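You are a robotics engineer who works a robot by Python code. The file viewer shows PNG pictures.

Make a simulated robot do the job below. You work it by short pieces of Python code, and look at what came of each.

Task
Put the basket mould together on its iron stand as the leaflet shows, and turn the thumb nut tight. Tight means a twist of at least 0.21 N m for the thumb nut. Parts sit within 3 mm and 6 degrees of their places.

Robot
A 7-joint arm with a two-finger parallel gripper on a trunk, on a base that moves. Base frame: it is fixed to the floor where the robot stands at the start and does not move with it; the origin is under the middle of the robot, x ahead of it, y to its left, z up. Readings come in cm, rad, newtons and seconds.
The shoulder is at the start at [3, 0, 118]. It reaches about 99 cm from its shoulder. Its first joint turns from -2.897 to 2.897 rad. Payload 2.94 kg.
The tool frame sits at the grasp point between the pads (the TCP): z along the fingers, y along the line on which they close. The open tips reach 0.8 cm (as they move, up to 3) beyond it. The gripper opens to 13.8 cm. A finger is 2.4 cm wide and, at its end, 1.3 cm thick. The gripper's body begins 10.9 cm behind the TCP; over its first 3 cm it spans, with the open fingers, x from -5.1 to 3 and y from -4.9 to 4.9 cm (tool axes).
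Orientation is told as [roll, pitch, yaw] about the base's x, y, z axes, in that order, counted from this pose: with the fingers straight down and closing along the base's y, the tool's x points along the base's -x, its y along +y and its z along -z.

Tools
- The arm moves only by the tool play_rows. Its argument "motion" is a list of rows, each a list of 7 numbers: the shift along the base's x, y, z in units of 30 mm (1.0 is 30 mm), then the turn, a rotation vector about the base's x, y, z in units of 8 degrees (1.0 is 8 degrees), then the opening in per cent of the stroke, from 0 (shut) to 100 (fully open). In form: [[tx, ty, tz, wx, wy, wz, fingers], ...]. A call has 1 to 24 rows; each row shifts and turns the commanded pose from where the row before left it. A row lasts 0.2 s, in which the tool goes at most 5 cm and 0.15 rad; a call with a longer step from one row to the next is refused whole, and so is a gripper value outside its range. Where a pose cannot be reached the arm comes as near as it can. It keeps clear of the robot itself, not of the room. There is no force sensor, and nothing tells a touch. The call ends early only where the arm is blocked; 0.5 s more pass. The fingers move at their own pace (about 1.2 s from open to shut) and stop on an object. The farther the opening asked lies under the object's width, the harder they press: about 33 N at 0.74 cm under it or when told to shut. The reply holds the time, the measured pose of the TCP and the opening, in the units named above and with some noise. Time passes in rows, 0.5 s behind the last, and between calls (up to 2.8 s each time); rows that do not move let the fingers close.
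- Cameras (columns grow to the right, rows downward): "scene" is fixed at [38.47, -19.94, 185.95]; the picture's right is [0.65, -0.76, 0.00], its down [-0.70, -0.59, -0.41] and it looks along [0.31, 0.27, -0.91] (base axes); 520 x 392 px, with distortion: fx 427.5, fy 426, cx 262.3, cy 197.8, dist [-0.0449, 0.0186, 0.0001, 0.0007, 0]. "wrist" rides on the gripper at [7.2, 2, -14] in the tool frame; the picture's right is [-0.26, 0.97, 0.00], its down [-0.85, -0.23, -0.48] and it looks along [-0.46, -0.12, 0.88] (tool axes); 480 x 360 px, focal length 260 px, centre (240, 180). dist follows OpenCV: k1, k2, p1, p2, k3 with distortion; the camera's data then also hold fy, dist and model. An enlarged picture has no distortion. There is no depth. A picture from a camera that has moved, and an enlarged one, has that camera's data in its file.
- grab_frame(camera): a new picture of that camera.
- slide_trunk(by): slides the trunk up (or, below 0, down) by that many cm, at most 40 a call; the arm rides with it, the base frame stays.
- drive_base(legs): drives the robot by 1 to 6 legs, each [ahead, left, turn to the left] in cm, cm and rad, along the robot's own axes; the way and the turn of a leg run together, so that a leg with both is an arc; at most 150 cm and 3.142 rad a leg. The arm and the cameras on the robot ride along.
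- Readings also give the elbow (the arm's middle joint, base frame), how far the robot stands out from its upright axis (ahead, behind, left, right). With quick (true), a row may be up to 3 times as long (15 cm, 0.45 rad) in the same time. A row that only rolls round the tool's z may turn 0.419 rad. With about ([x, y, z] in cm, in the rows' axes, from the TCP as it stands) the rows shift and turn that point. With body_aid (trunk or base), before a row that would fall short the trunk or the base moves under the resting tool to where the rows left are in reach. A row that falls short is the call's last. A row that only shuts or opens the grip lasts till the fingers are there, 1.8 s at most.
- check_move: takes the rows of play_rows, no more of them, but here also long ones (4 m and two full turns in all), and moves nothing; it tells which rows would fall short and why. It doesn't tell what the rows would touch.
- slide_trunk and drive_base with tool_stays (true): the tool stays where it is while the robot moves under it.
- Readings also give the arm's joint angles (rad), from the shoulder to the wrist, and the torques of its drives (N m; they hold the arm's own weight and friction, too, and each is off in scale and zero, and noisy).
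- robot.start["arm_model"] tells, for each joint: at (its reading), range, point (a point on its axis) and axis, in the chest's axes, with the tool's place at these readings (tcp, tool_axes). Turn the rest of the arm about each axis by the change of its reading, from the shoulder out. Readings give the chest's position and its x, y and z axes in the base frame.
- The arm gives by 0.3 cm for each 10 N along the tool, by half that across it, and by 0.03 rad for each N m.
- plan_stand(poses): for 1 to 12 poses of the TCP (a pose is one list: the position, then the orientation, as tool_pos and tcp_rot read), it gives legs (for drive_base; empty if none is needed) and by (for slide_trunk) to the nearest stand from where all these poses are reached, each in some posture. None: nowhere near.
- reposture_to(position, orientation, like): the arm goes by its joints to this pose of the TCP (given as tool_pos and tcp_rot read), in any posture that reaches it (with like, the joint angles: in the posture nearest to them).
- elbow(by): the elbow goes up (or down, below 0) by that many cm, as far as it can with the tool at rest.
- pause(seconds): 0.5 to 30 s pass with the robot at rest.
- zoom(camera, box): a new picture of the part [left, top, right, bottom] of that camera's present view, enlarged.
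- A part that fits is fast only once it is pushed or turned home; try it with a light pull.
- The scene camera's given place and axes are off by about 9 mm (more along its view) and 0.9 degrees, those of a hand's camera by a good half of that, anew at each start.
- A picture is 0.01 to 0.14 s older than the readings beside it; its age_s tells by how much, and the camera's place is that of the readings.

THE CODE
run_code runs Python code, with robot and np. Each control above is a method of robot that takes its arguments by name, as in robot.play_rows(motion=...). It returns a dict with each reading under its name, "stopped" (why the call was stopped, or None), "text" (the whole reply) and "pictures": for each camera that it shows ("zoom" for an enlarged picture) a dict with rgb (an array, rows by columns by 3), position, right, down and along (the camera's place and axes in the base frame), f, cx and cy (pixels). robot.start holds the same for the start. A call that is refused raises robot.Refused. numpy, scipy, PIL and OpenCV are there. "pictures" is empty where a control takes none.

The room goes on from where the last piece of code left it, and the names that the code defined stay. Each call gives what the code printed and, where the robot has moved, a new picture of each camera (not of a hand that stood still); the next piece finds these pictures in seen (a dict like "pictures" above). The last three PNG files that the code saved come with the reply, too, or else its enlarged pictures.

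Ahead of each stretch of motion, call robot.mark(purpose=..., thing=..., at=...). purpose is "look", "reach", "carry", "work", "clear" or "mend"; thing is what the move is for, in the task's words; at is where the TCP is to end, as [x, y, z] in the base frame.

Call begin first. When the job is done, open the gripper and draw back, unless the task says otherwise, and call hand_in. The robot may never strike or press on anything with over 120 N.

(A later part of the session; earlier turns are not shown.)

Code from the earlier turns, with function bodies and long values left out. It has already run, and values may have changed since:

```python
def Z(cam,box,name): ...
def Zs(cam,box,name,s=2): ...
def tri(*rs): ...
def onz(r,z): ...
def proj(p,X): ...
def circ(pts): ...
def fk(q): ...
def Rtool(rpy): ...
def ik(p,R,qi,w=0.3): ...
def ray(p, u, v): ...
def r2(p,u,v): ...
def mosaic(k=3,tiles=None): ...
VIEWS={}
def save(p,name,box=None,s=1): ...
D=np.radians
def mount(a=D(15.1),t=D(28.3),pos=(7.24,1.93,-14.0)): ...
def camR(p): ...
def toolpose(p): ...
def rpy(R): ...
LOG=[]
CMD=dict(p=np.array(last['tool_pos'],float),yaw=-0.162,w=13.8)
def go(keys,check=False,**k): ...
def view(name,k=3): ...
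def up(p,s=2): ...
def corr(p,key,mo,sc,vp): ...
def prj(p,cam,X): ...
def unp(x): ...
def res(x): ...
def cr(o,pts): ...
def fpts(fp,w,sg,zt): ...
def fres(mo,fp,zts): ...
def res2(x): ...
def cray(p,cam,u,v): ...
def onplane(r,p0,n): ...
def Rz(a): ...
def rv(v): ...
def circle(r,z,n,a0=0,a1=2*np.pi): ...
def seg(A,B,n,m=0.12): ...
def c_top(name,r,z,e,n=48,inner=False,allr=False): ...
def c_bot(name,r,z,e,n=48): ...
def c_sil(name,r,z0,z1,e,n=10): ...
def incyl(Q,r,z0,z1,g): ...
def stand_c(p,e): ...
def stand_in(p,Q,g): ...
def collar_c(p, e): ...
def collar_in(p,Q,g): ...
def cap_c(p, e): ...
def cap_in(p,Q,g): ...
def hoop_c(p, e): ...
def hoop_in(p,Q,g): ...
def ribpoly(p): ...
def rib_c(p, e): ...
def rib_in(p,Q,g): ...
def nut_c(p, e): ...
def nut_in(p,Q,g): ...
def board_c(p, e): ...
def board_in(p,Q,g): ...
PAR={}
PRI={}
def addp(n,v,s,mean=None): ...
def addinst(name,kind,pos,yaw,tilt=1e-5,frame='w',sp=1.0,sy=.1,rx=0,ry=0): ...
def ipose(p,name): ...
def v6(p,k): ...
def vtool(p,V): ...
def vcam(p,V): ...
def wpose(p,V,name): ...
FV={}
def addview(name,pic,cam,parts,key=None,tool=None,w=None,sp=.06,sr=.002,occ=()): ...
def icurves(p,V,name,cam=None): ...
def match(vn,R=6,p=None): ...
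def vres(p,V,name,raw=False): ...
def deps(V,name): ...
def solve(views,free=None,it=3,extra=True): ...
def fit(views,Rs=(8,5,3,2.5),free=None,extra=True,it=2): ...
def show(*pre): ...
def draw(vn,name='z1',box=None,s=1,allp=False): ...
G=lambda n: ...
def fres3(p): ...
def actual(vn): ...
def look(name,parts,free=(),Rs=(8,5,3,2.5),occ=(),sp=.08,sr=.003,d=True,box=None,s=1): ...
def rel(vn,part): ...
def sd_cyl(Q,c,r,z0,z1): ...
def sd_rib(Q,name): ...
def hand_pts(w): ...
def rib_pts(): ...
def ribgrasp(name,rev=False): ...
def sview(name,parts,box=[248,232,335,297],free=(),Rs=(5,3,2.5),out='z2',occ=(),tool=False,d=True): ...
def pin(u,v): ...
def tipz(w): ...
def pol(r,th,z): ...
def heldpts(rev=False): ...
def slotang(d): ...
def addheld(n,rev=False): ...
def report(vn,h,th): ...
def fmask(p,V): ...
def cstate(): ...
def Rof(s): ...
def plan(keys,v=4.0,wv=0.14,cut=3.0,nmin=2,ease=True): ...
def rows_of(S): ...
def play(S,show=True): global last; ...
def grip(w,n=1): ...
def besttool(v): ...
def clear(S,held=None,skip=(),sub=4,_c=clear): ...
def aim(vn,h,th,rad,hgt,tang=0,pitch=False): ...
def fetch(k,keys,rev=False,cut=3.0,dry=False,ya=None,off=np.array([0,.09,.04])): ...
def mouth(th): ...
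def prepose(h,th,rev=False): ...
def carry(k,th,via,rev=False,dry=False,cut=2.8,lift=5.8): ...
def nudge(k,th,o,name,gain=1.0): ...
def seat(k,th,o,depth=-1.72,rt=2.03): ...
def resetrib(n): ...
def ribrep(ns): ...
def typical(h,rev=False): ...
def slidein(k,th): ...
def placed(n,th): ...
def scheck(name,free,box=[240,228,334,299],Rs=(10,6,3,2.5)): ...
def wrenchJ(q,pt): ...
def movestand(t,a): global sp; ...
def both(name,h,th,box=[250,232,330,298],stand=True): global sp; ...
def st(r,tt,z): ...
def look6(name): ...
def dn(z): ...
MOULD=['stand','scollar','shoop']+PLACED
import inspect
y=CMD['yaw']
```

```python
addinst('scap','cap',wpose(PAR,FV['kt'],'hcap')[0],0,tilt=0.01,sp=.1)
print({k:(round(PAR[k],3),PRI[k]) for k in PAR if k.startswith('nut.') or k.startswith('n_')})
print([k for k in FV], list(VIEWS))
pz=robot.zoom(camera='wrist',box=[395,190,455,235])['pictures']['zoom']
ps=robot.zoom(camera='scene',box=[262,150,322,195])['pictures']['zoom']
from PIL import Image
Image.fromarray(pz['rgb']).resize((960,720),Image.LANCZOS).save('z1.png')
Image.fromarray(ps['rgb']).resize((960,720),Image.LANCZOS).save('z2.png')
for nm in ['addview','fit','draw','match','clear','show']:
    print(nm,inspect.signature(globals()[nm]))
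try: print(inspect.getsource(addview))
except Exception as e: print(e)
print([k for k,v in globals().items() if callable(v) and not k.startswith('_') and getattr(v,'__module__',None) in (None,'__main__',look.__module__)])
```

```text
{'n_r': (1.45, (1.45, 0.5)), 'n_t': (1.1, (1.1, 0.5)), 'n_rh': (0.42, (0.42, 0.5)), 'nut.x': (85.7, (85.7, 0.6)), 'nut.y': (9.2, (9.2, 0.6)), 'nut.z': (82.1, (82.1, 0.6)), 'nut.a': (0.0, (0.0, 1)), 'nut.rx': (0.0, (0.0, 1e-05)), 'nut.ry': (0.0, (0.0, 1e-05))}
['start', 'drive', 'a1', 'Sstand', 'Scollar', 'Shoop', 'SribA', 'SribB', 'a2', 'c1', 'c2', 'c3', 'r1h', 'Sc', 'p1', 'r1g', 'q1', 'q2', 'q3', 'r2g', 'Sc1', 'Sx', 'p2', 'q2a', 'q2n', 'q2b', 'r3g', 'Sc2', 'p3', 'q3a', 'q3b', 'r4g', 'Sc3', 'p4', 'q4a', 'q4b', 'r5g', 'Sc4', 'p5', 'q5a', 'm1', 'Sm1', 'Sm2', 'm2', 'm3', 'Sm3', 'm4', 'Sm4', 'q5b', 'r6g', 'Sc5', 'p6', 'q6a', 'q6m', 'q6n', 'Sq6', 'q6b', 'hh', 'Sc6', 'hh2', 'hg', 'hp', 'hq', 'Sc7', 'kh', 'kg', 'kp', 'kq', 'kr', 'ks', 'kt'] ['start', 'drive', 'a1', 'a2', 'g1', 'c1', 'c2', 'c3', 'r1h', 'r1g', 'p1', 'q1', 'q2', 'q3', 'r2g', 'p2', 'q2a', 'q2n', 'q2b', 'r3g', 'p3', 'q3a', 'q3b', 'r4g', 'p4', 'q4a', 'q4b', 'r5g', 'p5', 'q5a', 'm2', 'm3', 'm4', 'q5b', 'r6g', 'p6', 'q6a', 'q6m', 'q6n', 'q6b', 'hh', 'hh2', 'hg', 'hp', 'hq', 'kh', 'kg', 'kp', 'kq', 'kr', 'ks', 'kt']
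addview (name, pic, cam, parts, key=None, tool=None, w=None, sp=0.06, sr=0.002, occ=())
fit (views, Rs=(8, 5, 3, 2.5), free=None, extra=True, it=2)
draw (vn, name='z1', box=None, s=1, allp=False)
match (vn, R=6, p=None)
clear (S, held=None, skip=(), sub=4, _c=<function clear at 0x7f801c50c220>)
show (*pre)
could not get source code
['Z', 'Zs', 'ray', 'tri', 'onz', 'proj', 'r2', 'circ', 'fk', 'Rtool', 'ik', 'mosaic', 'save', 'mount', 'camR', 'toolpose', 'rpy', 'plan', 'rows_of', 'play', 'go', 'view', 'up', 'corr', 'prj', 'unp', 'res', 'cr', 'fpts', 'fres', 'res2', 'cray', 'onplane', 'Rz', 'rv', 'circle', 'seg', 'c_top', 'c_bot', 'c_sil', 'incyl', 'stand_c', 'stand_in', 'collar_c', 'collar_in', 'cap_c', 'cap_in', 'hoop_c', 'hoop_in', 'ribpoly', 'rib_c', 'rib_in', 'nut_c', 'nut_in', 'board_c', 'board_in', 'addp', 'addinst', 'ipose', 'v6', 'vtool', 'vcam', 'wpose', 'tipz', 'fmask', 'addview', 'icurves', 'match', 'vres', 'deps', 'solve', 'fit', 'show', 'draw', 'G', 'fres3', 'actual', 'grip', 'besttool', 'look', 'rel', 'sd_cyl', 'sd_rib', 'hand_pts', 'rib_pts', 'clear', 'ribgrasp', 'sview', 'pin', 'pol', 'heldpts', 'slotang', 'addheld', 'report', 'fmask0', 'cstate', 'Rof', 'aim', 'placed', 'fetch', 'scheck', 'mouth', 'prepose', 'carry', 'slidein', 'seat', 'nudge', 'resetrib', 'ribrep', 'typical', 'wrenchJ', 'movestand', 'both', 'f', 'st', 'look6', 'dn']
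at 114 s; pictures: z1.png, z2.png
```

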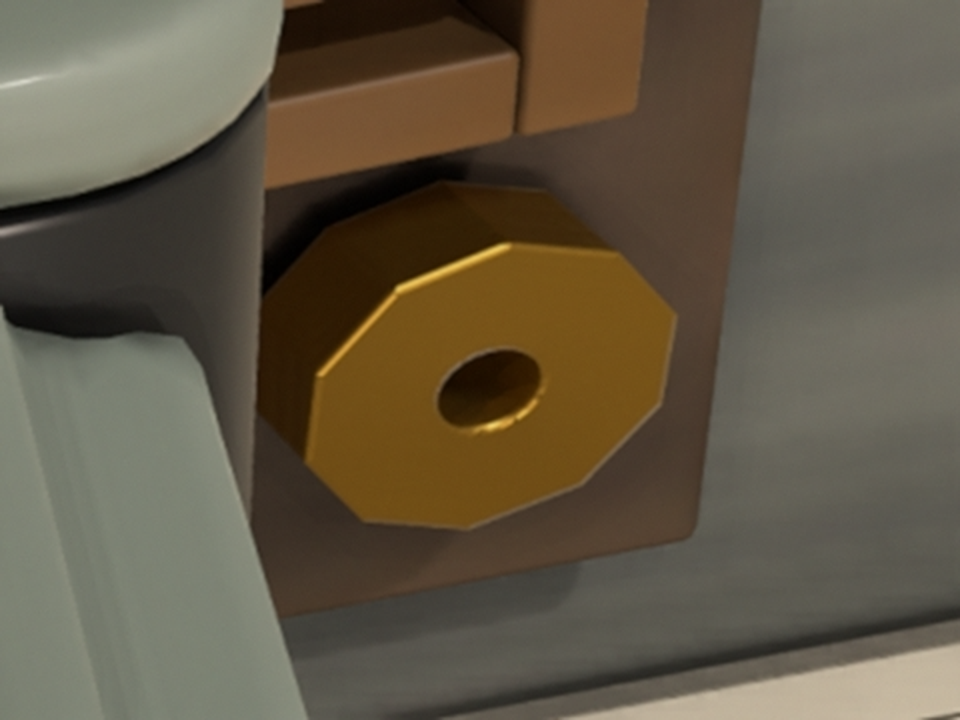

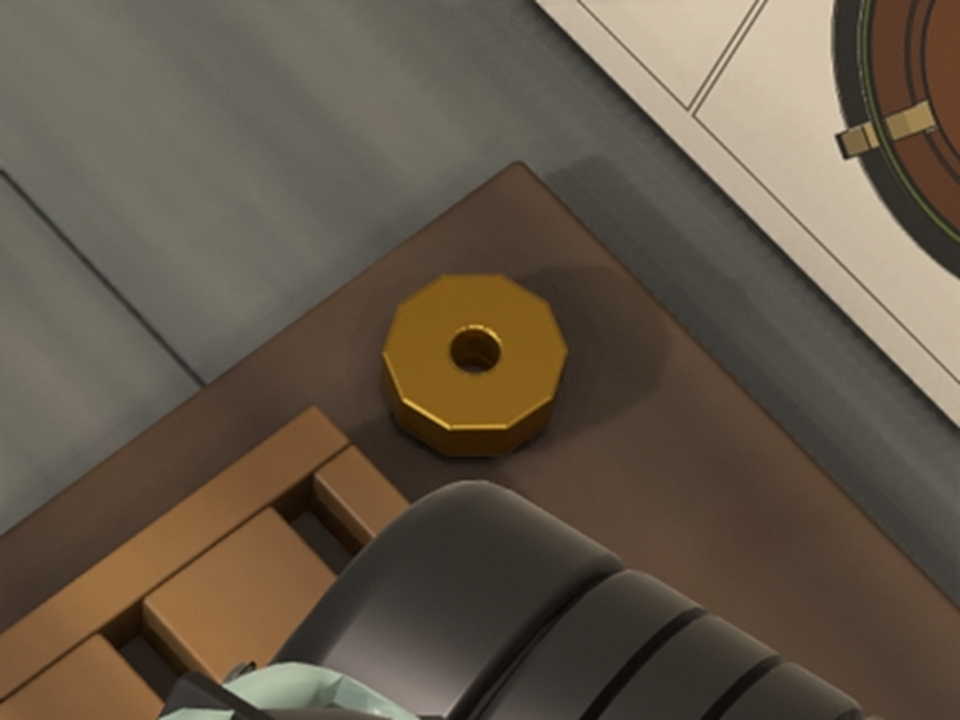

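```python
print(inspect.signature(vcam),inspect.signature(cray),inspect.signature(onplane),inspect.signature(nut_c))
c=vcam(PAR,FV['kt']); print(c)
print({k:(v if k!='rgb' else v.shape) for k,v in pz.items()})
print({k:(v if k!='rgb' else v.shape) for k,v in VIEWS['kt'].items()})
print(FV['kt'].keys())
import dis
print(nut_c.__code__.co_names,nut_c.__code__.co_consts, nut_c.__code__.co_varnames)
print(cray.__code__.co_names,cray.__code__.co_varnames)
```

```text
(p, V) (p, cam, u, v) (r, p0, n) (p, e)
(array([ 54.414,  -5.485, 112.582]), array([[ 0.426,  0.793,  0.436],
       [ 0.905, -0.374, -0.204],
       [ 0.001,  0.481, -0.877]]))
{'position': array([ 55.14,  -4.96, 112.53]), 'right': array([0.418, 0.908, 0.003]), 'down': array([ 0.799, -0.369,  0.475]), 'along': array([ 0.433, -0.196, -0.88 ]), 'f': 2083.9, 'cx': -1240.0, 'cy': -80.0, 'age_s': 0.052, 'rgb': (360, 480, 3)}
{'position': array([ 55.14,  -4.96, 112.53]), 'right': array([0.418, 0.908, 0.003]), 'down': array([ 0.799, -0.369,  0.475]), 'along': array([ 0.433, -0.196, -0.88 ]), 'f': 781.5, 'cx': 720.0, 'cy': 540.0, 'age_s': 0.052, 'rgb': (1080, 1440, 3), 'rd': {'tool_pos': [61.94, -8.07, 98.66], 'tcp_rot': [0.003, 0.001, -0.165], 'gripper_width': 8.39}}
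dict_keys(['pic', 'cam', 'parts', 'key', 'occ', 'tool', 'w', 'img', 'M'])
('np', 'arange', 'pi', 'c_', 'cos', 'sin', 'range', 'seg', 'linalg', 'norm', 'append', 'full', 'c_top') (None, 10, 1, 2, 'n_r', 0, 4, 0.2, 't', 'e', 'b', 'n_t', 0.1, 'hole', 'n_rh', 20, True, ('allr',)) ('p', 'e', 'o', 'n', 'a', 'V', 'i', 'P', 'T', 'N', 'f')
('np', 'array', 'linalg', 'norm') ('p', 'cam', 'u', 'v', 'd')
at 114 s; pictures: none, as the robot has not moved
```

```python
V=FV['kt']; C,Rc=vcam(PAR,V)
def wray(u,v,p=pz,sc=2):
    d=np.array([((u+.5)/sc-.5-p['cx'])/p['f'],((v+.5)/sc-.5-p['cy'])/p['f'],1]); d=Rc@d; return C,d/np.linalg.norm(d)
vs=[(510,243),(617,252),(677,316),(662,403),(584,484),(469,529),(363,521),(307,458),(317,378),(397,291)]
P=np.array([C+wray(*v)[1]*(82.29-C[2])/wray(*v)[1][2] for v in vs]); cn=P.mean(0); print(cn,np.linalg.norm(P-cn,axis=1))
a=np.degrees(np.arctan2(P[:,1]-cn[1],P[:,0]-cn[0])); print(a,a%36)
PAR['nut.x'],PAR['nut.y'],PAR['nut.z']=cn; PAR['nut.a']=D(np.mean(a%36)); PAR['n_r']=np.linalg.norm(P-cn,axis=1).mean(); PAR['n_t']=1.38
for k in ['nut.x','nut.y','nut.z','nut.a','n_r','n_t']: PRI[k]=(PAR[k],.3)
for vn in ['kt','kr','kh','r6g','p3','p2']:
    print(vn,FV[vn]['parts'],FV[vn]['tool'],FV[vn]['key'])
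```

```text
[85.867  9.119 82.29 ] [1.615 1.599 1.599 1.607 1.616 1.61  1.615 1.586 1.59  1.592]
[ 167.753  132.34    94.572   59.247   23.808  -12.628  -48.864  -86.347 -119.604 -157.156] [23.753 24.34  22.572 23.247 23.808 23.372 23.136 21.653 24.396 22.844]
kt ['stand', 'scollar', 'shoop', 's1', 's2', 's3', 's4', 's5', 's6', 'hcap'] (array([61.963, -7.993, 98.4  ]), array([[-0.986,  0.167,  0.001],
       [ 0.167,  0.986,  0.001],
       [-0.   ,  0.001, -1.   ]])) kt
kr ['stand', 'scollar', 'shoop', 's1', 's2', 's3', 's4', 's5', 's6', 'hcap'] (array([61.959, -8.029, 99.381]), array([[-0.986,  0.168, -0.   ],
       [ 0.168,  0.986,  0.002],
       [ 0.   ,  0.002, -1.   ]])) kr
kh ['stand', 'cap', 'board'] (array([ 77.823, -11.503,  88.503]), array([[-0.965, -0.262, -0.001],
       [-0.262,  0.965,  0.002],
       [ 0.001,  0.002, -1.   ]])) kh
r6g ['stand', 'h6', 'cap', 'board'] (array([81.067,  6.824, 93.882]), array([[ 0.179,  0.984,  0.   ],
       [ 0.984, -0.179, -0.002],
       [-0.002,  0.001, -1.   ]])) r6g
p3 ['stand', 'scollar', 'h3', 'cap', 'hoop', 'board', 'rib4', 'rib5', 'rib6', 's1', 's2'] (array([68.523, -8.843, 97.5  ]), array([[ 0.983, -0.186,  0.002],
       [-0.186, -0.982,  0.01 ],
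       [ 0.   , -0.01 , -1.   ]])) p3
p2 ['stand', 'scollar', 'h2', 'cap', 'hoop', 'board', 'rib3', 'rib4', 'rib5', 'rib6', 's1'] (array([ 64.271, -14.102,  97.48 ]), array([[ 0.331, -0.944,  0.008],
       [-0.944, -0.331,  0.002],
       [ 0.001, -0.008, -1.   ]])) p2
at 114 s; pictures: none, as the robot has not moved
```

```python
vv=['kt','kr','kh','r6g','p3','p2']
for vn in vv:
    FV[vn]['parts']=list(FV[vn]['parts'])+['nut']
    if 'cap' in FV[vn]['parts'] and False: pass
fit(vv,Rs=(6,4,2.5),free=['nut.','n_'],extra=False); show('nut.','n_')
def nbox(vn,h=110):
    C,R=vcam(PAR,FV[vn]); q=R.T@(ipose(PAR,'nut')[0]-C); p=FV[vn]['pic']; u=p['cx']+p['f']*q[0]/q[2]; v=p['cy']+p['f']*q[1]/q[2]
    return [int(u-h),int(v-h*.75),int(u+h),int(v+h*.75)]
draw('kt','z1',nbox('kt'),4); draw('r6g','z2',nbox('r6g',160),3); draw('kh','z3',nbox('kh'),4)
```

```text
kt {'stand': (66, 0.53), 'shoop': (35, 0.53), 's1': (33, 0.54), 's4': (39, 0.14), 's5': (31, 0.4), 'hcap': (75, 0.47)}
kr {'stand': (61, 0.58), 'shoop': (35, 0.33), 's1': (32, 0.41), 's4': (39, 0.21), 's5': (31, 0.23), 's6': (1, 0.14), 'hcap': (79, 0.49)}
kh {'stand': (4, 0.21), 'cap': (107, 0.28), 'board': (25, 0.16)}
r6g {'stand': (48, 0.82), 'h6': (35, 0.58), 'cap': (36, 1.6), 'board': (38, 0.27), 'nut': (53, 0.24)}
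p3 {'stand': (16, 1.08), 'scollar': (7, 1.15), 'h3': (49, 0.37), 'cap': (62, 1.25), 'hoop': (48, 0.43), 'board': (70, 0.22), 'rib4': (66, 0.24), 'rib5': (42, 0.28), 'rib6': (41, 0.34), 's1': (9, 1.56), 's2': (7, 0.64), 'nut': (44, 0.4)}
p2 {'stand': (21, 1.7), 'scollar': (8, 0.81), 'h2': (50, 0.32), 'cap': (95, 1.11), 'hoop': (35, 0.34), 'board': (77, 0.32), 'rib4': (51, 0.4), 'rib5': (65, 0.17), 'rib6': (71, 0.21), 's1': (10, 1.41), 'nut': (53, 0.37)}
nut. x=85.801(0.00) y=9.012(0.01) z=82.293(0.01) a=23.469(0.82)
n_ r=1.610(0.01) t=1.229(0.02) rh=0.412(0.01)
at 114 s; pictures: z1.png, z2.png, z3.png
```

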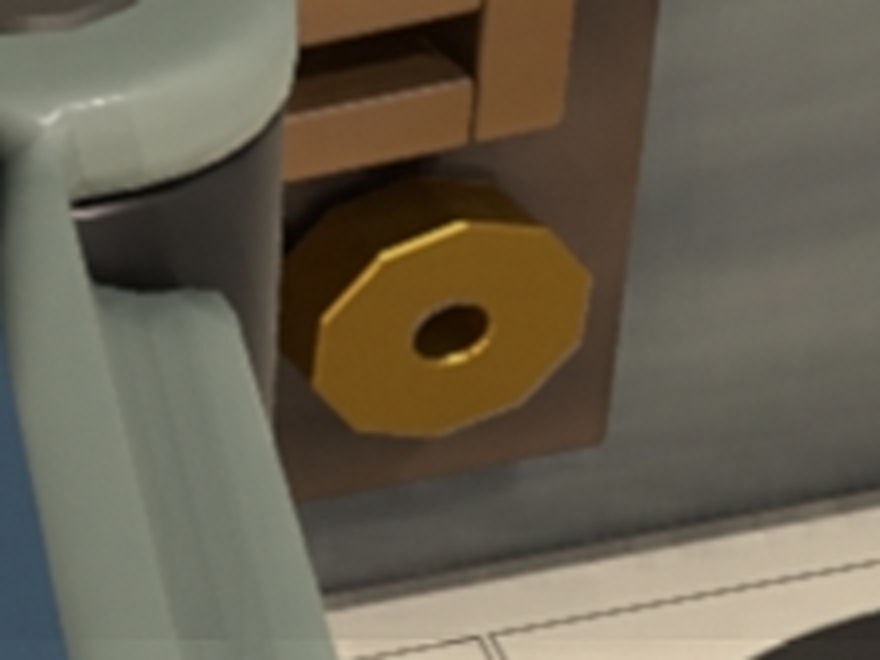

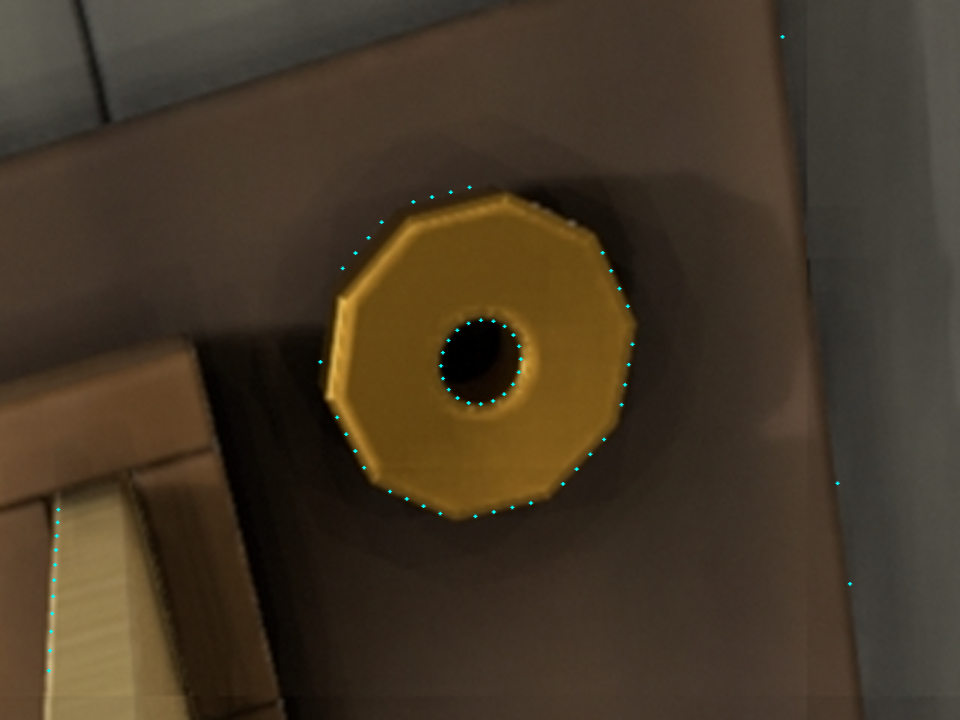

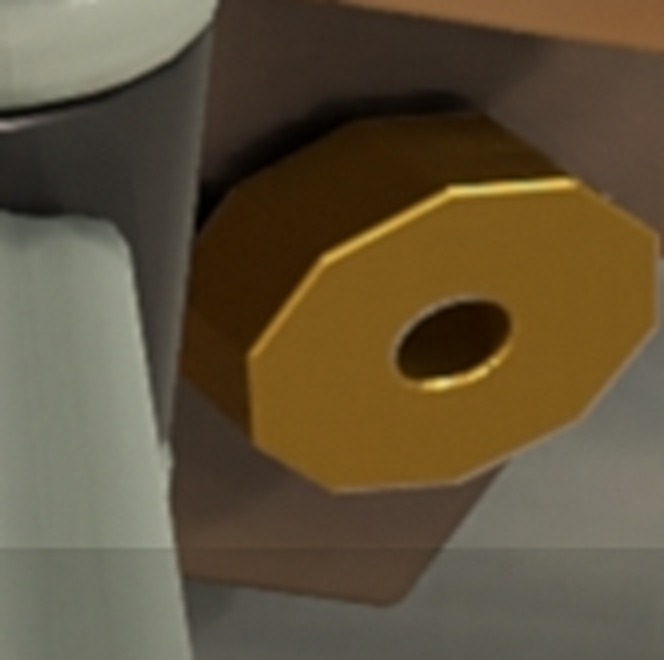

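```python
import cv2
from scipy.optimize import least_squares
ss=robot.grab_frame(camera='scene')['pictures']['scene']
def sray(u,v,p=ss):
    K=np.array([[427.5,0,262.3],[0,426,197.8],[0,0,1]]); x=cv2.undistortPoints(np.array([[[u,v]]],float),K,np.array([-0.0449,0.0186,0.0001,0.0007,0]))[0,0]
    d=x[0]*p['right']+x[1]*p['down']+p['along']; return p['position'],d/np.linalg.norm(d)
cs=[(238,90),(330,183),(393,97),(277,1)]; rr=[sray(*c) for c in cs]
B=[o+d*(80.1-o[2])/d[2] for o,d in rr[:2]]; e=(B[1]-B[0])/np.linalg.norm(B[1]-B[0])
T=[rr[2][0]+rr[2][1]*((B[1]-rr[2][0])@e)/(rr[2][1]@e), rr[3][0]+rr[3][1]*((B[0]-rr[3][0])@e)/(rr[3][1]@e)]
print(B,T)
# rack end corner, bottom vertices
for nm,(u,v),z in [('rack corner',(638,108),82.35),('rack end',(266,188),82.35)]:
    o,d=wray(u,v); print(nm,o+d*(z-o[2])/d[2])
for (ut,vt),(ub,vb) in [((510,243),(445,181)),((617,252),(548,188)),((397,291),(327,227))]:
    o,d=wray(ut,vt); Pt=o+d*(82.29-o[2])/d[2]; o,d=wray(ub,vb); s=(Pt-o)[:2]@d[:2]/(d[:2]@d[:2]); print('thick',82.29-(o+s*d)[2])
print([ (w,round(float(tipz(w)),2)) for w in (2,3,4,5,6,8.3,9,10,11)])
for l in LOG[-60:]: print(l['cmd'][:3].round(2),round(np.degrees(l['cmd'][3]),1),l['cmd'][4].round(1),l['q'][6],l['tau'][6])
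```

```text
[array([97.916, 40.279, 80.1  ]), array([90.425, -0.401, 80.1  ])] [array([104.989,  -3.082, 106.133]), array([112.332,  37.624, 105.414])]
rack corner [83.229 10.585 82.35 ]
rack end [82.72   7.579 82.35 ]
thick 0.9563639754941988
thick 0.983501278072751
thick 1.0212372226860538
[(2, 2.99), (3, 3.06), (4, 3.08), (5, 3.06), (6, 3.01), (8.3, 2.73), (9, 2.6), (10, 2.37), (11, 2.09)]
Traceback (most recent call last):
  File "code99", line 17, in <module>
    for l in LOG[-60:]: print(l['cmd'][:3].round(2),round(np.degrees(l['cmd'][3]),1),l['cmd'][4].round(1),l['q'][6],l['tau'][6])
                                                                                     ~~~~~~~~^^^
IndexError: index 4 is out of bounds for axis 0 with size 4
at 114 s; pictures: none, as the robot has not moved
```

```python
a=robot.zoom(camera='scene',box=[255,85,335,150])['pictures']['zoom']
b=robot.zoom(camera='scene',box=[260,90,300,125])['pictures']['zoom']
Image.fromarray(a['rgb']).resize((1200,int(1200*a['rgb'].shape[0]/a['rgb'].shape[1])),Image.LANCZOS).save('z1.png')
Image.fromarray(b['rgb']).resize((1200,int(1200*b['rgb'].shape[0]/b['rgb'].shape[1])),Image.LANCZOS).save('z2.png')
# nut from the most oblique earlier views
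ims=[]
for vn in ['kh','kg','p2','p3','hg','hh2']:
    try:
        bx=nbox(vn,70); im=Image.fromarray(FV[vn]['pic']['rgb']).crop(bx).resize((480,360),Image.LANCZOS); ims.append(np.clip((np.array(im)/255.)**.6*255,0,255).astype(np.uint8))
    except Exception as e: print(vn,e); ims.append(np.zeros((360,480,3),np.uint8))
Image.fromarray(np.vstack([np.hstack(ims[:3]),np.hstack(ims[3:])])).save('z3.png')
for l in LOG[-60:]:
    if len(l['cmd'])>4: print(np.round(l['cmd'][:3],2),round(np.degrees(l['cmd'][3]),1),round(l['cmd'][4],1),l['q'][6],l['tau'][6])
```

```text
[ 58.73 -11.38  97.27] 49.3 0.0 -0.817 -0.11
[ 58.73 -11.37  96.27] 49.3 0.0 -0.799 -0.02
[ 58.69 -11.42  95.19] 49.3 0.0 -0.785 0.01
[ 58.69 -11.42  95.19] 49.3 1.8 -0.784 -0.1
[66.09  9.35 93.77] 79.9 1.8 -0.7 0.02
[66.09  9.35 93.77] 79.9 0.0 -0.7 -0.08
[ 64.23 -14.06  97.42] 109.4 0.0 -1.693 -0.12
[ 63.64 -12.28  97.09] 109.6 0.0 -1.656 -0.15
[ 63.54 -12.34  97.09] 109.6 0.0 -1.656 -0.01
[ 63.59 -12.41  95.22] 109.6 0.0 -1.634 -0.09
[ 63.59 -12.41  95.22] 109.6 1.8 -1.632 -0.09
[69.84  8.67 93.77] 79.8 1.8 -0.728 -0.04
[69.84  8.67 93.77] 79.8 0.0 -0.728 -0.04
[68.56 -8.82 97.43] 169.4 0.0 -2.478 -0.03
[66.93 -8.6  97.06] 169.4 0.0 -2.466 -0.13
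[66.84 -8.54 95.11] 169.4 0.0 -2.443 -0.03
[66.84 -8.54 95.11] 169.4 1.8 -2.44 -0.07
[73.58  7.99 93.76] 79.7 1.8 -0.789 -0.09
[73.58  7.99 93.76] 79.7 0.0 -0.791 -0.05
[55.19 -6.52 97.48] -10.5 0.0 0.201 -0.13
[56.92 -6.64 97.22] -10.5 0.0 0.244 -0.01
[56.91 -6.65 95.26] -10.5 0.0 0.279 -0.01
[56.91 -6.65 95.26] -10.5 1.8 0.281 -0.03
[77.27  7.37 93.8 ] 79.7 1.8 -0.852 0.03
[77.27  7.37 93.8 ] 79.7 0.0 -0.852 -0.05
[59.55 -1.22 97.5 ] -70.5 0.0 1.29 0.01
[60.19 -2.75 97.27] -70.5 0.0 1.244 -0.19
[59.88 -1.9  97.37] -70.5 0.0 1.271 -0.06
[59.98 -2.45 97.37] -70.5 0.0 1.253 -0.04
[60.25 -3.14 97.29] -70.5 0.0 1.223 -0.05
[60.24 -3.13 95.24] -70.5 0.0 1.251 0.06
[60.24 -3.13 95.24] -70.5 1.8 1.251 -0.04
[81.03  6.88 93.8 ] -100.3 1.8 1.92 -0.02
[81.03  6.88 93.8 ] -100.3 0.0 1.92 -0.05
[66.4  -2.8  97.59] 50.4 0.0 -0.52 0.01
[65.7  -3.57 97.49] 50.4 0.0 -0.538 -0.05
[65.97 -3.15 97.49] 50.4 0.0 -0.525 -0.1
[65.71 -3.48 97.46] 50.4 0.0 -0.532 -0.09
[65.21 -4.09 97.38] 50.4 0.0 -0.546 -0.13
[65.12 -4.19 96.67] 50.4 0.0 -0.541 -0.13
[65.14 -4.18 95.35] 50.4 0.0 -0.524 -0.03
[65.14 -4.18 95.35] 50.4 1.8 -0.522 0.0
[ 73.33 -25.59  87.5 ] 19.3 13.8 -0.461 -0.01
[ 65.64 -24.47  87.  ] 79.3 13.8 -1.302 -0.01
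[ 65.68 -24.34  82.55] 79.3 13.8 -1.264 0.0
[ 65.68 -24.34  82.55] 79.3 12.3 -1.264 -0.01
[62.01 -8.02 96.  ] 50.3 12.3 -0.602 -0.02
[62.03 -7.99 94.15] 50.3 12.3 -0.569 0.0
[62.03 -7.99 93.48] 50.3 12.3 -0.553 -0.09
[62.03 -7.99 93.48] 50.3 13.8 -0.56 -0.15
[ 77.81 -11.48  88.5 ] 15.0 10.0 -0.105 0.01
[ 77.77 -11.44  83.85] 15.0 9.8 -0.086 0.0
[ 77.77 -11.44  83.85] 15.0 7.4 -0.086 -0.14
[ 61.93  -7.96 103.3 ] -9.7 7.4 0.19 -0.11
[ 61.96  -7.98 101.9 ] -9.7 7.4 0.206 -0.02
[61.96 -7.98 99.35] -9.7 7.4 0.25 -0.12
[61.96 -7.93 98.5 ] -9.7 7.4 0.262 0.0
[61.96 -7.93 98.2 ] -9.7 7.4 0.264 -0.13
at 114 s; pictures: z1.png, z2.png, z3.png
```

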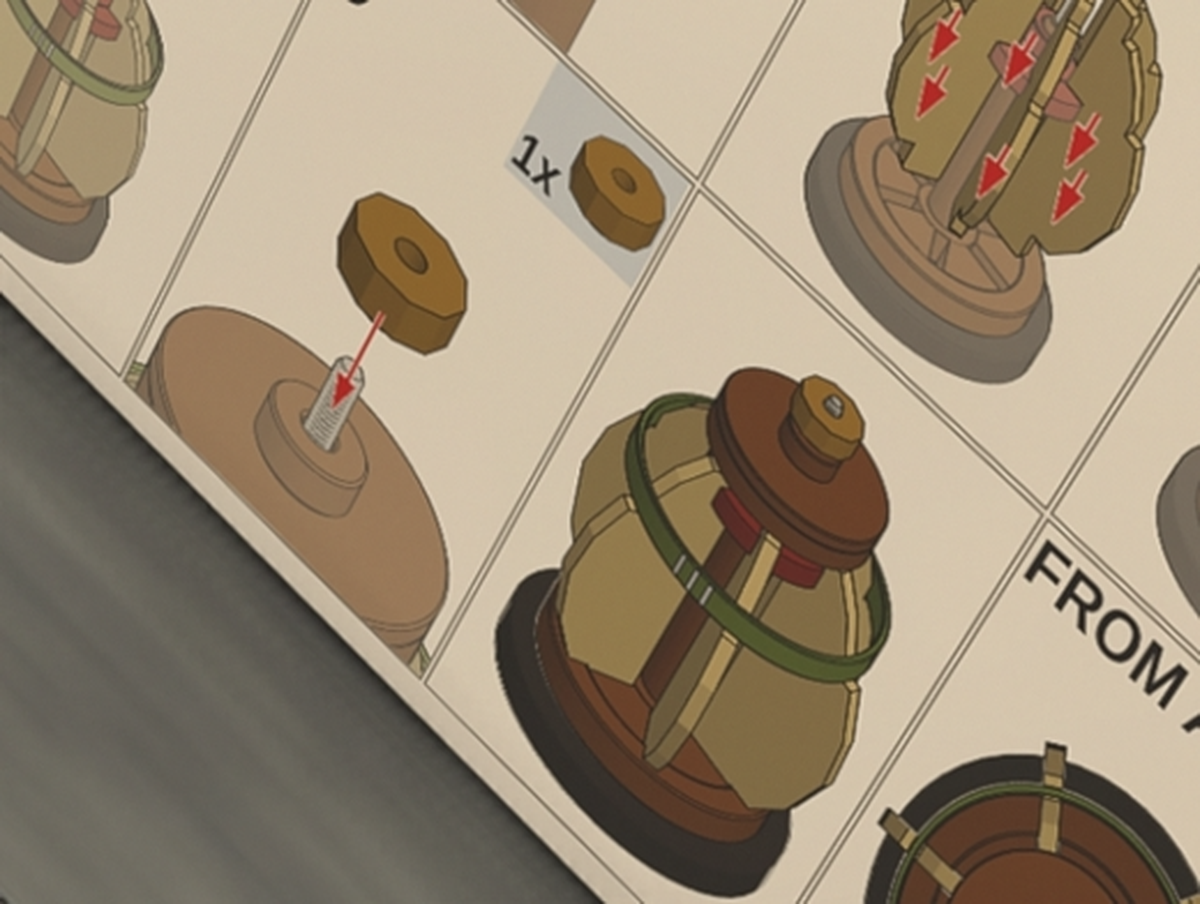

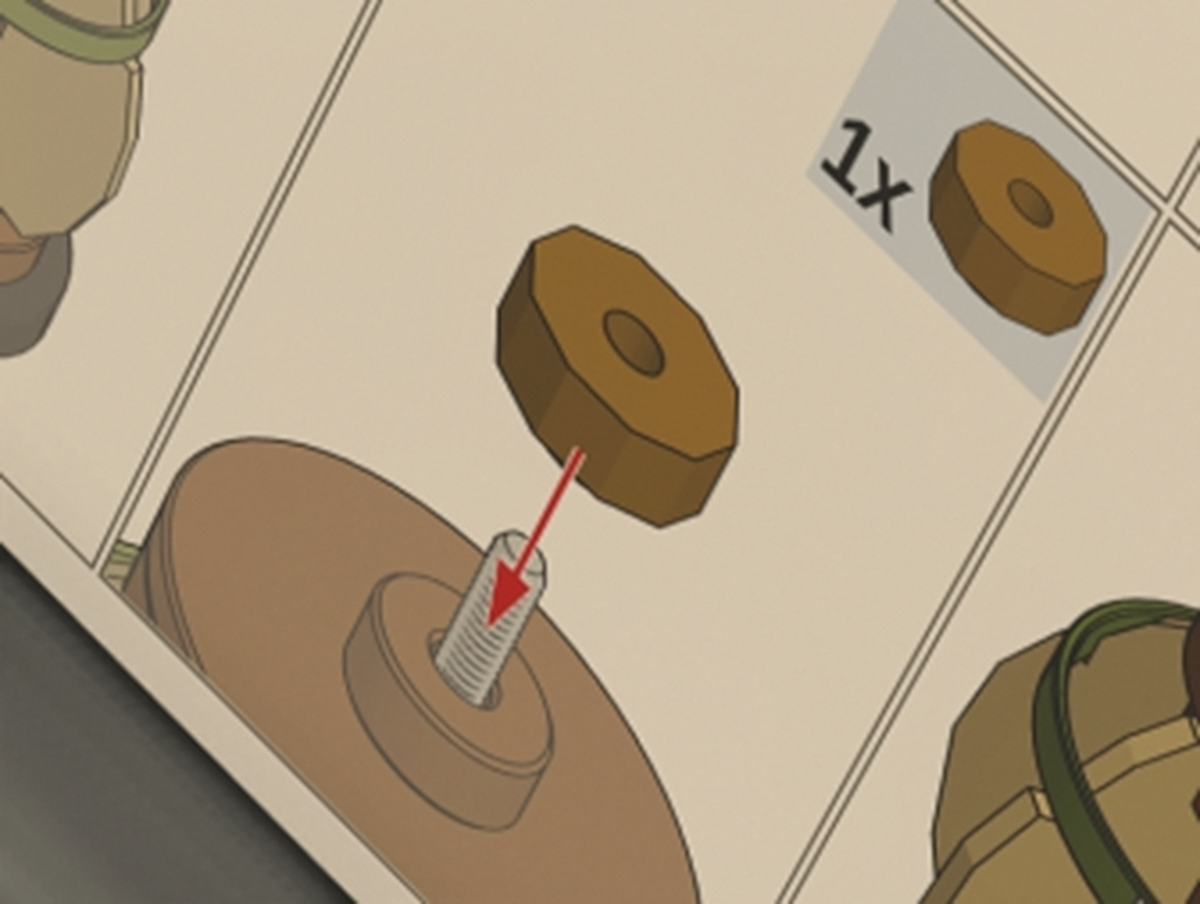

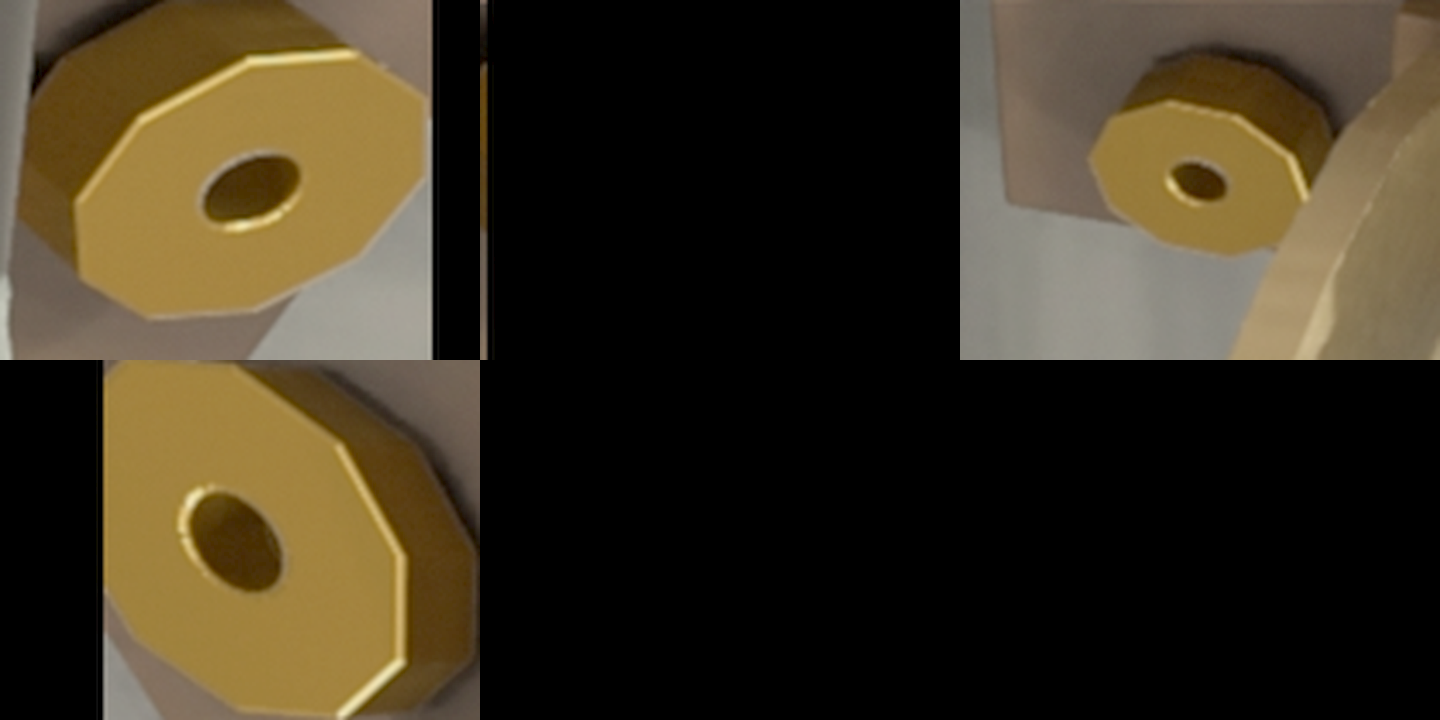

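```python
PAR['n_t']=1.0; PRI['n_t']=(1.0,.03)
y=CMD['yaw']; yn=D(23.4)
robot.mark(purpose='clear',thing='cap',at=[61.96,-7.93,103.5])
s=cstate(); s1=s.copy(); s1[2]=98.5; s1[4]=10.0; s2=s1.copy(); s2[2]=98.6
S0=np.array([s1,s2])
keep=dict(CMD); CMD.update(p=s2[:3].copy(),w=10.0)
S1=plan([([61.96,-7.93,105.0],y,10.0),([74,0.5,103.5],D(10),7.0),([85.77,9.11,93],yn,4.8),([85.77,9.11,87.5],yn,4.8)],cut=[2.0,5,3])
CMD.update(keep)
S=np.vstack([S0,S1]); print(np.round(S,2)); print(robot.check_move(motion=rows_of(S))['text'])
```

```text
[[ 61.96  -7.93  98.5   -0.17  10.     0.     0.  ]
 [ 61.96  -7.93  98.6   -0.17  10.     0.     0.  ]
 [ 61.96  -7.93 100.46  -0.17  10.     0.     0.  ]
 [ 62.17  -7.79 104.14  -0.16   9.95   0.     0.  ]
 [ 65.01  -5.79 104.62  -0.08   9.24   0.     0.  ]
 [ 68.04  -3.67 104.24   0.     8.48   0.     0.  ]
 [ 71.07  -1.55 103.81   0.09   7.73   0.     0.  ]
 [ 73.99   0.52 102.8    0.17   7.06   0.     0.  ]
 [ 76.66   2.45 101.1    0.23   6.51   0.     0.  ]
 [ 79.11   4.24  98.94   0.28   6.05   0.     0.  ]
 [ 81.55   6.02  96.77   0.32   5.59   0.     0.  ]
 [ 83.98   7.8   94.59   0.37   5.13   0.     0.  ]
 [ 85.64   9.02  91.58   0.41   4.82   0.     0.  ]
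 [ 85.77   9.11  88.8    0.41   4.8    0.     0.  ]
 [ 85.77   9.11  87.5    0.41   4.8    0.     0.  ]]
every row is in reach
at 114 s; pictures: scene, wrist
```

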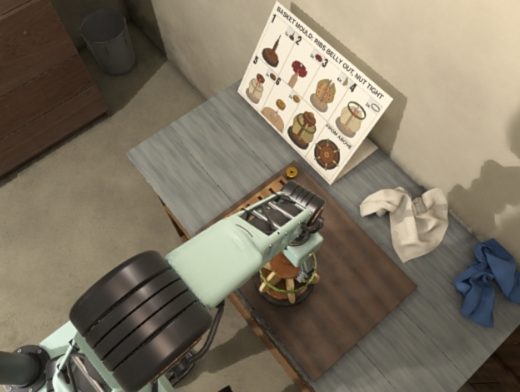

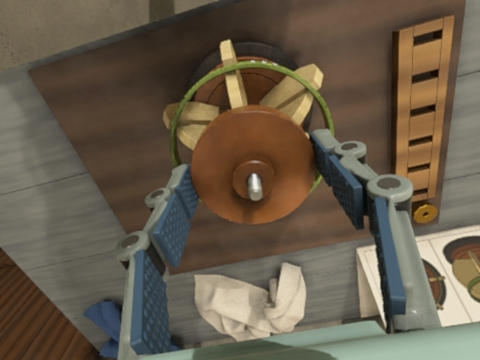

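```python
robot.mark(purpose='clear',thing='cap',at=[61.96,-7.93,104.1])
grip(10.0)
robot.mark(purpose='reach',thing='thumb nut',at=[85.77,9.11,84.3])
go([([61.96,-7.93,105.0],y,10.0),([74,0.5,103.5],D(10),7.0),([85.77,9.11,93],yn,4.8),([85.77,9.11,87.5],yn,4.8)],cut=[2.0,5,3])
MOULD2=MOULD+['scap']
look('nh',['board','nut'],[])
```

```text
t 115.2 rows 1 cmd [61.96 -7.93 98.2 ] -9.72 [0. 0.] | read [61.95, -8.06, 98.34] [0.003, 0.001, -0.165] w 10.01 
   q [0.463, 0.417, 0.529, 2.077, -0.309, 0.723, 0.265] tau [0.31, -8.38, 1.69, -7.72, 0.05, 0.0, -0.07] trunk [-40.0, 5.4]
t 118.3 rows 13 cmd [85.77  9.11 87.5 ] 23.4 [0. 0.] | read [85.64, 9.07, 87.5] [0.004, 0.0, 0.411] w 4.83 
   q [-0.07, 1.178, 0.525, 1.019, -0.55, 1.07, 0.002] tau [1.28, -15.47, 3.09, -9.05, 0.0, -0.13, 0.03] trunk [-40.0, 5.4]
nh {'board': (28, 0.38), 'nut': (56, 0.37)}
tool [85.832  9.035 87.431] [ 0.02  -0.083 23.515] minus cmd [ 0.062 -0.075 -0.069] 0.11
at 118 s; pictures: scene, wrist, z1.png
```

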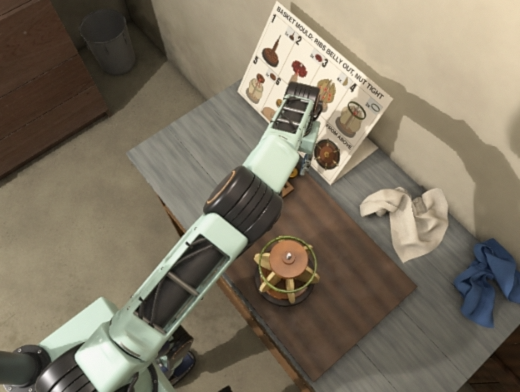

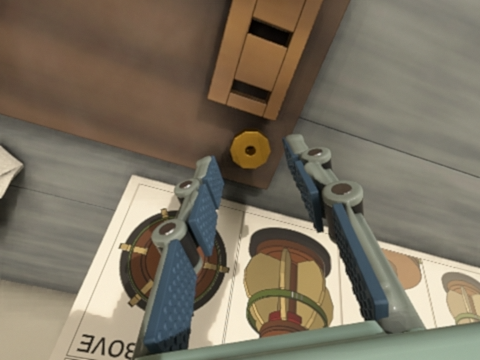

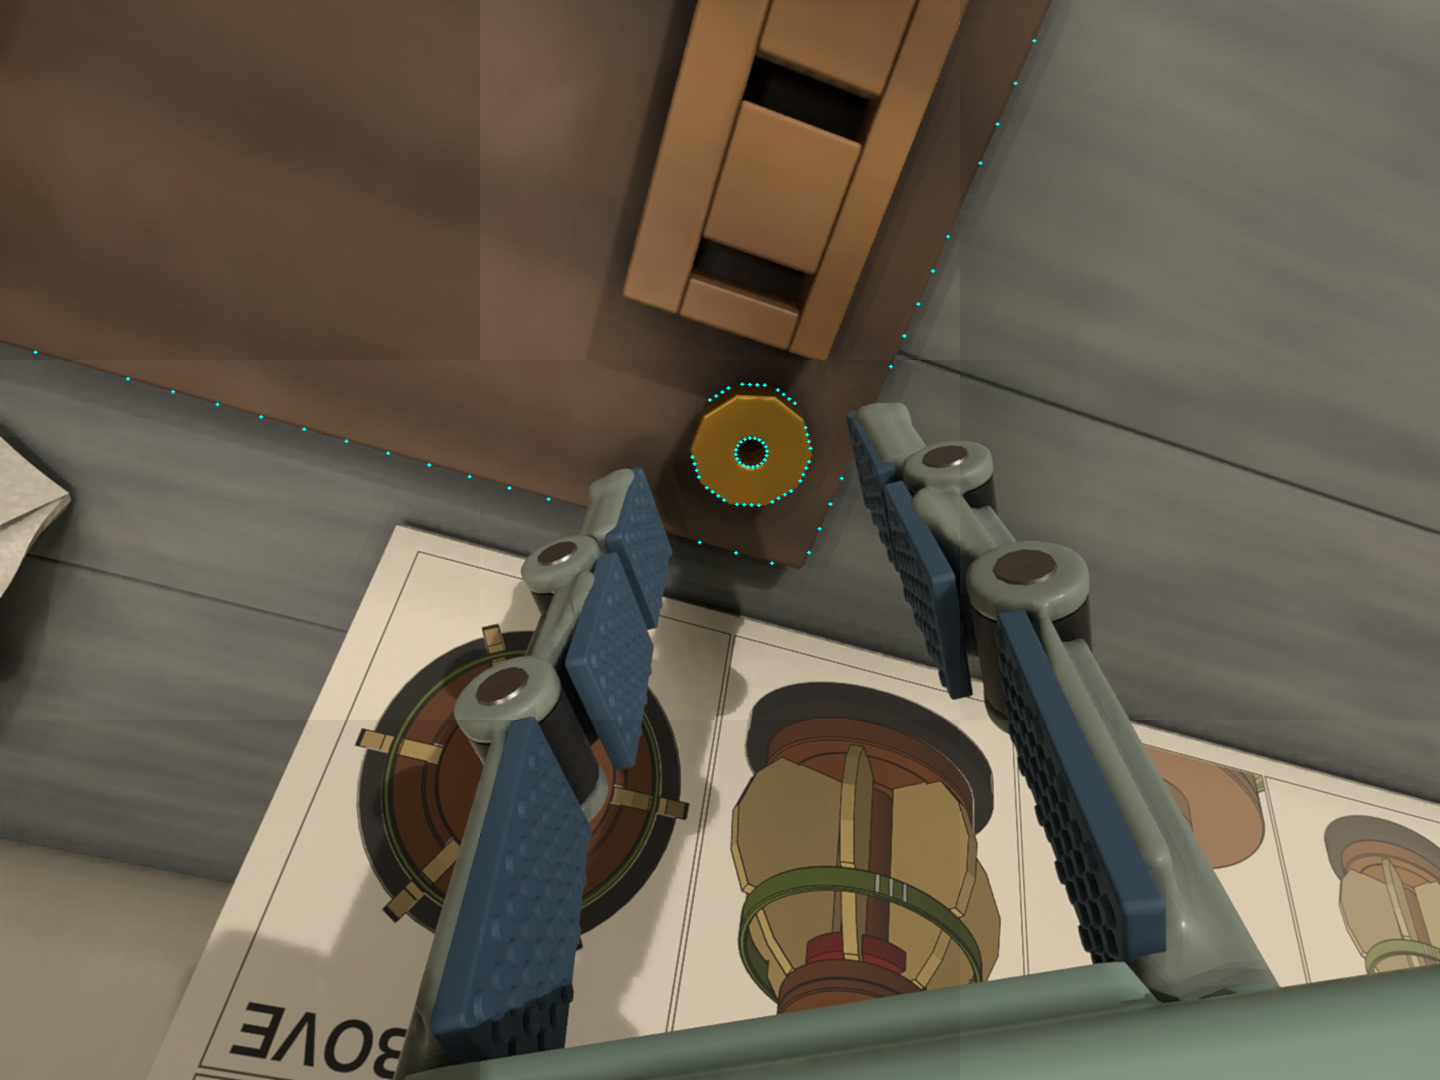

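```python
print(rel('nh','nut'), wpose(PAR,FV['nh'],'nut'))
sview('Sc8',MOULD2,box=[243,230,335,305],free=['scap'])
print(ipose(PAR,'scap')[0]-ipose(PAR,'stand')[0]); show('stand.')
Image.fromarray(FV['Sc8']['pic']['rgb']).resize((1104,900),Image.LANCZOS).save('z1.png')
```

```text
(array([23.766, 17.067, -1.769]), array([ 0.   ,  0.   , 23.469])) (array([85.801,  9.012, 82.293]), array([[ 0.917, -0.398,  0.   ],
       [ 0.398,  0.917,  0.   ],
       [ 0.   ,  0.   ,  1.   ]]))
Sc8 {'stand': (67, 0.28), 'shoop': (106, 0.87), 's1': (39, 0.42), 's2': (36, 1.18), 's3': (22, 1.37), 's4': (36, 0.63), 's5': (37, 0.54), 's6': (14, 0.57), 'scap': (92, 0.4)}
scap. x=62.020(0.03) y=-8.125(0.02) z=97.198(0.09) a=0.051(5.72) rx=0.392(0.47) ry=0.039(0.43)
[-0.015 -0.07  13.136]
stand. x=62.035(0.01) y=-8.055(0.01) z=84.062(0.11) a=-9.724(0.12)
at 118 s; pictures: z2.png, z1.png
```

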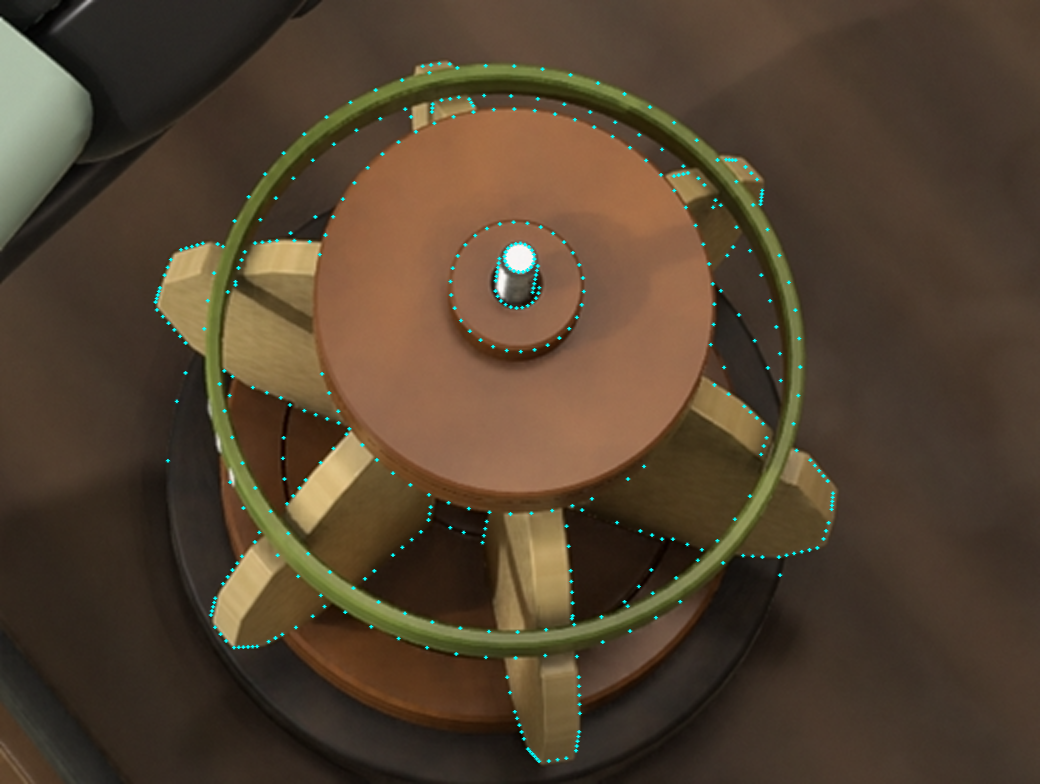

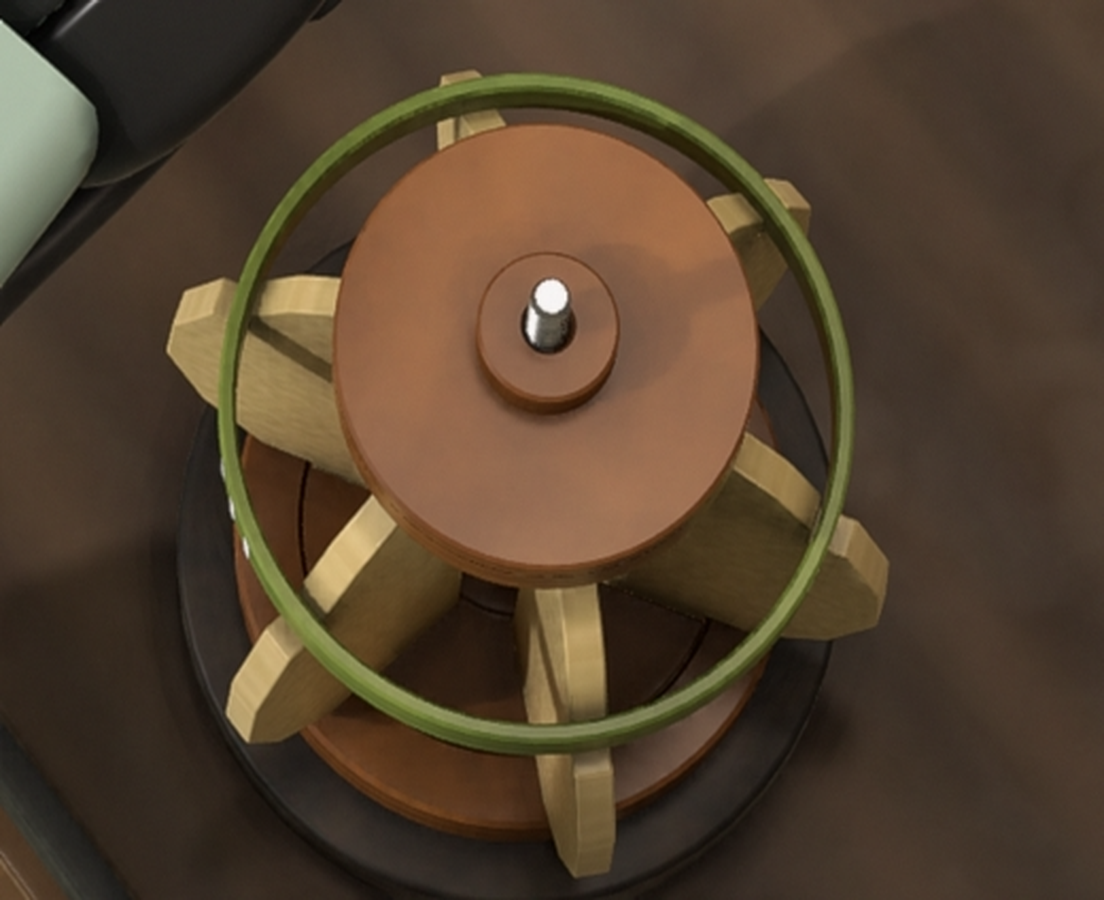

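```python
robot.mark(purpose='reach',thing='thumb nut',at=[85.74,9.09,84.3])
go([([85.74,9.09,84.3],yn,4.4)],v=1.5)
grip(2.0)
addinst('hnut','nut',[0,0,0],0,tilt=.03,frame='t',sp=.3,sy=.1)
print({k:(PAR[k],PRI[k]) for k in PAR if k.startswith('hcap.') or k.startswith('hnut.')})
```

```text
t 119.4 rows 4 cmd [85.74  9.09 84.3 ] 23.4 [0. 0.] | read [85.68, 8.96, 84.33] [0.004, -0.002, 0.411] w 4.39 
   q [-0.068, 1.234, 0.532, 1.005, -0.583, 1.033, 0.014] tau [0.9, -15.29, 3.41, -8.34, 0.04, -0.08, -0.01] trunk [-40.0, 5.4]
t 120.2 rows 1 cmd [85.74  9.09 84.3 ] 23.4 [0. 0.] | read [85.68, 8.94, 84.34] [0.004, -0.002, 0.411] w 3.18 
   q [-0.068, 1.234, 0.532, 1.007, -0.583, 1.033, 0.014] tau [0.6, -14.85, 3.06, -8.68, 0.04, 0.07, -0.1] trunk [-40.0, 5.4]
{'hcap.x': (np.float64(0.0602431468657918), (0.0, 0.2)), 'hcap.y': (np.float64(0.027017441185720702), (0.0, 0.2)), 'hcap.z': (np.float64(-1.3254008752100042), (-1.441422599691876, 0.2)), 'hcap.a': (0.0, (0.0, 1e-05)), 'hcap.rx': (np.float64(-0.0023148710601141958), (0.0, np.float64(0.012217304763960306))), 'hcap.ry': (np.float64(0.0004114360790895493), (0.0, np.float64(0.012217304763960306))), 'hnut.x': (0.0, (0.0, 0.3)), 'hnut.y': (0.0, (0.0, 0.3)), 'hnut.z': (0.0, (0.0, 0.3)), 'hnut.a': (0.0, (0.0, 0.1)), 'hnut.rx': (0.0, (0.0, 0.03)), 'hnut.ry': (0.0, (0.0, 0.03))}
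at 120 s; pictures: scene, wrist
```

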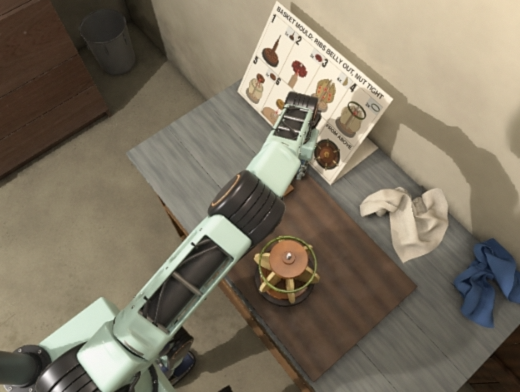

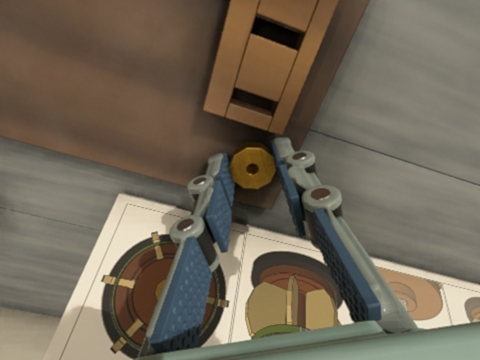

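```python
PAR['hnut.z']=-2.0; PRI['hnut.z']=(-2.0,.08)
look('ng',['board','hnut'],['hnut'],box=[600,380,920,620],s=4)
pz=robot.zoom(camera='wrist',box=[213,138,293,198])['pictures']['zoom']
Image.fromarray(pz['rgb']).resize((1200,900),Image.LANCZOS).save('z2.png')
```

```text
ng {'board': (23, 0.09), 'hnut': (50, 0.18)}
hnut. x=-0.033(0.02) y=0.024(0.01) z=-1.895(0.03) a=-0.399(0.90) rx=-0.457(0.89) ry=-0.421(0.77)
tool [85.801  8.911 84.333] [ 0.122 -0.126 23.434] minus cmd [ 0.061 -0.179  0.033] 0.03
at 120 s; pictures: z1.png, z2.png
```

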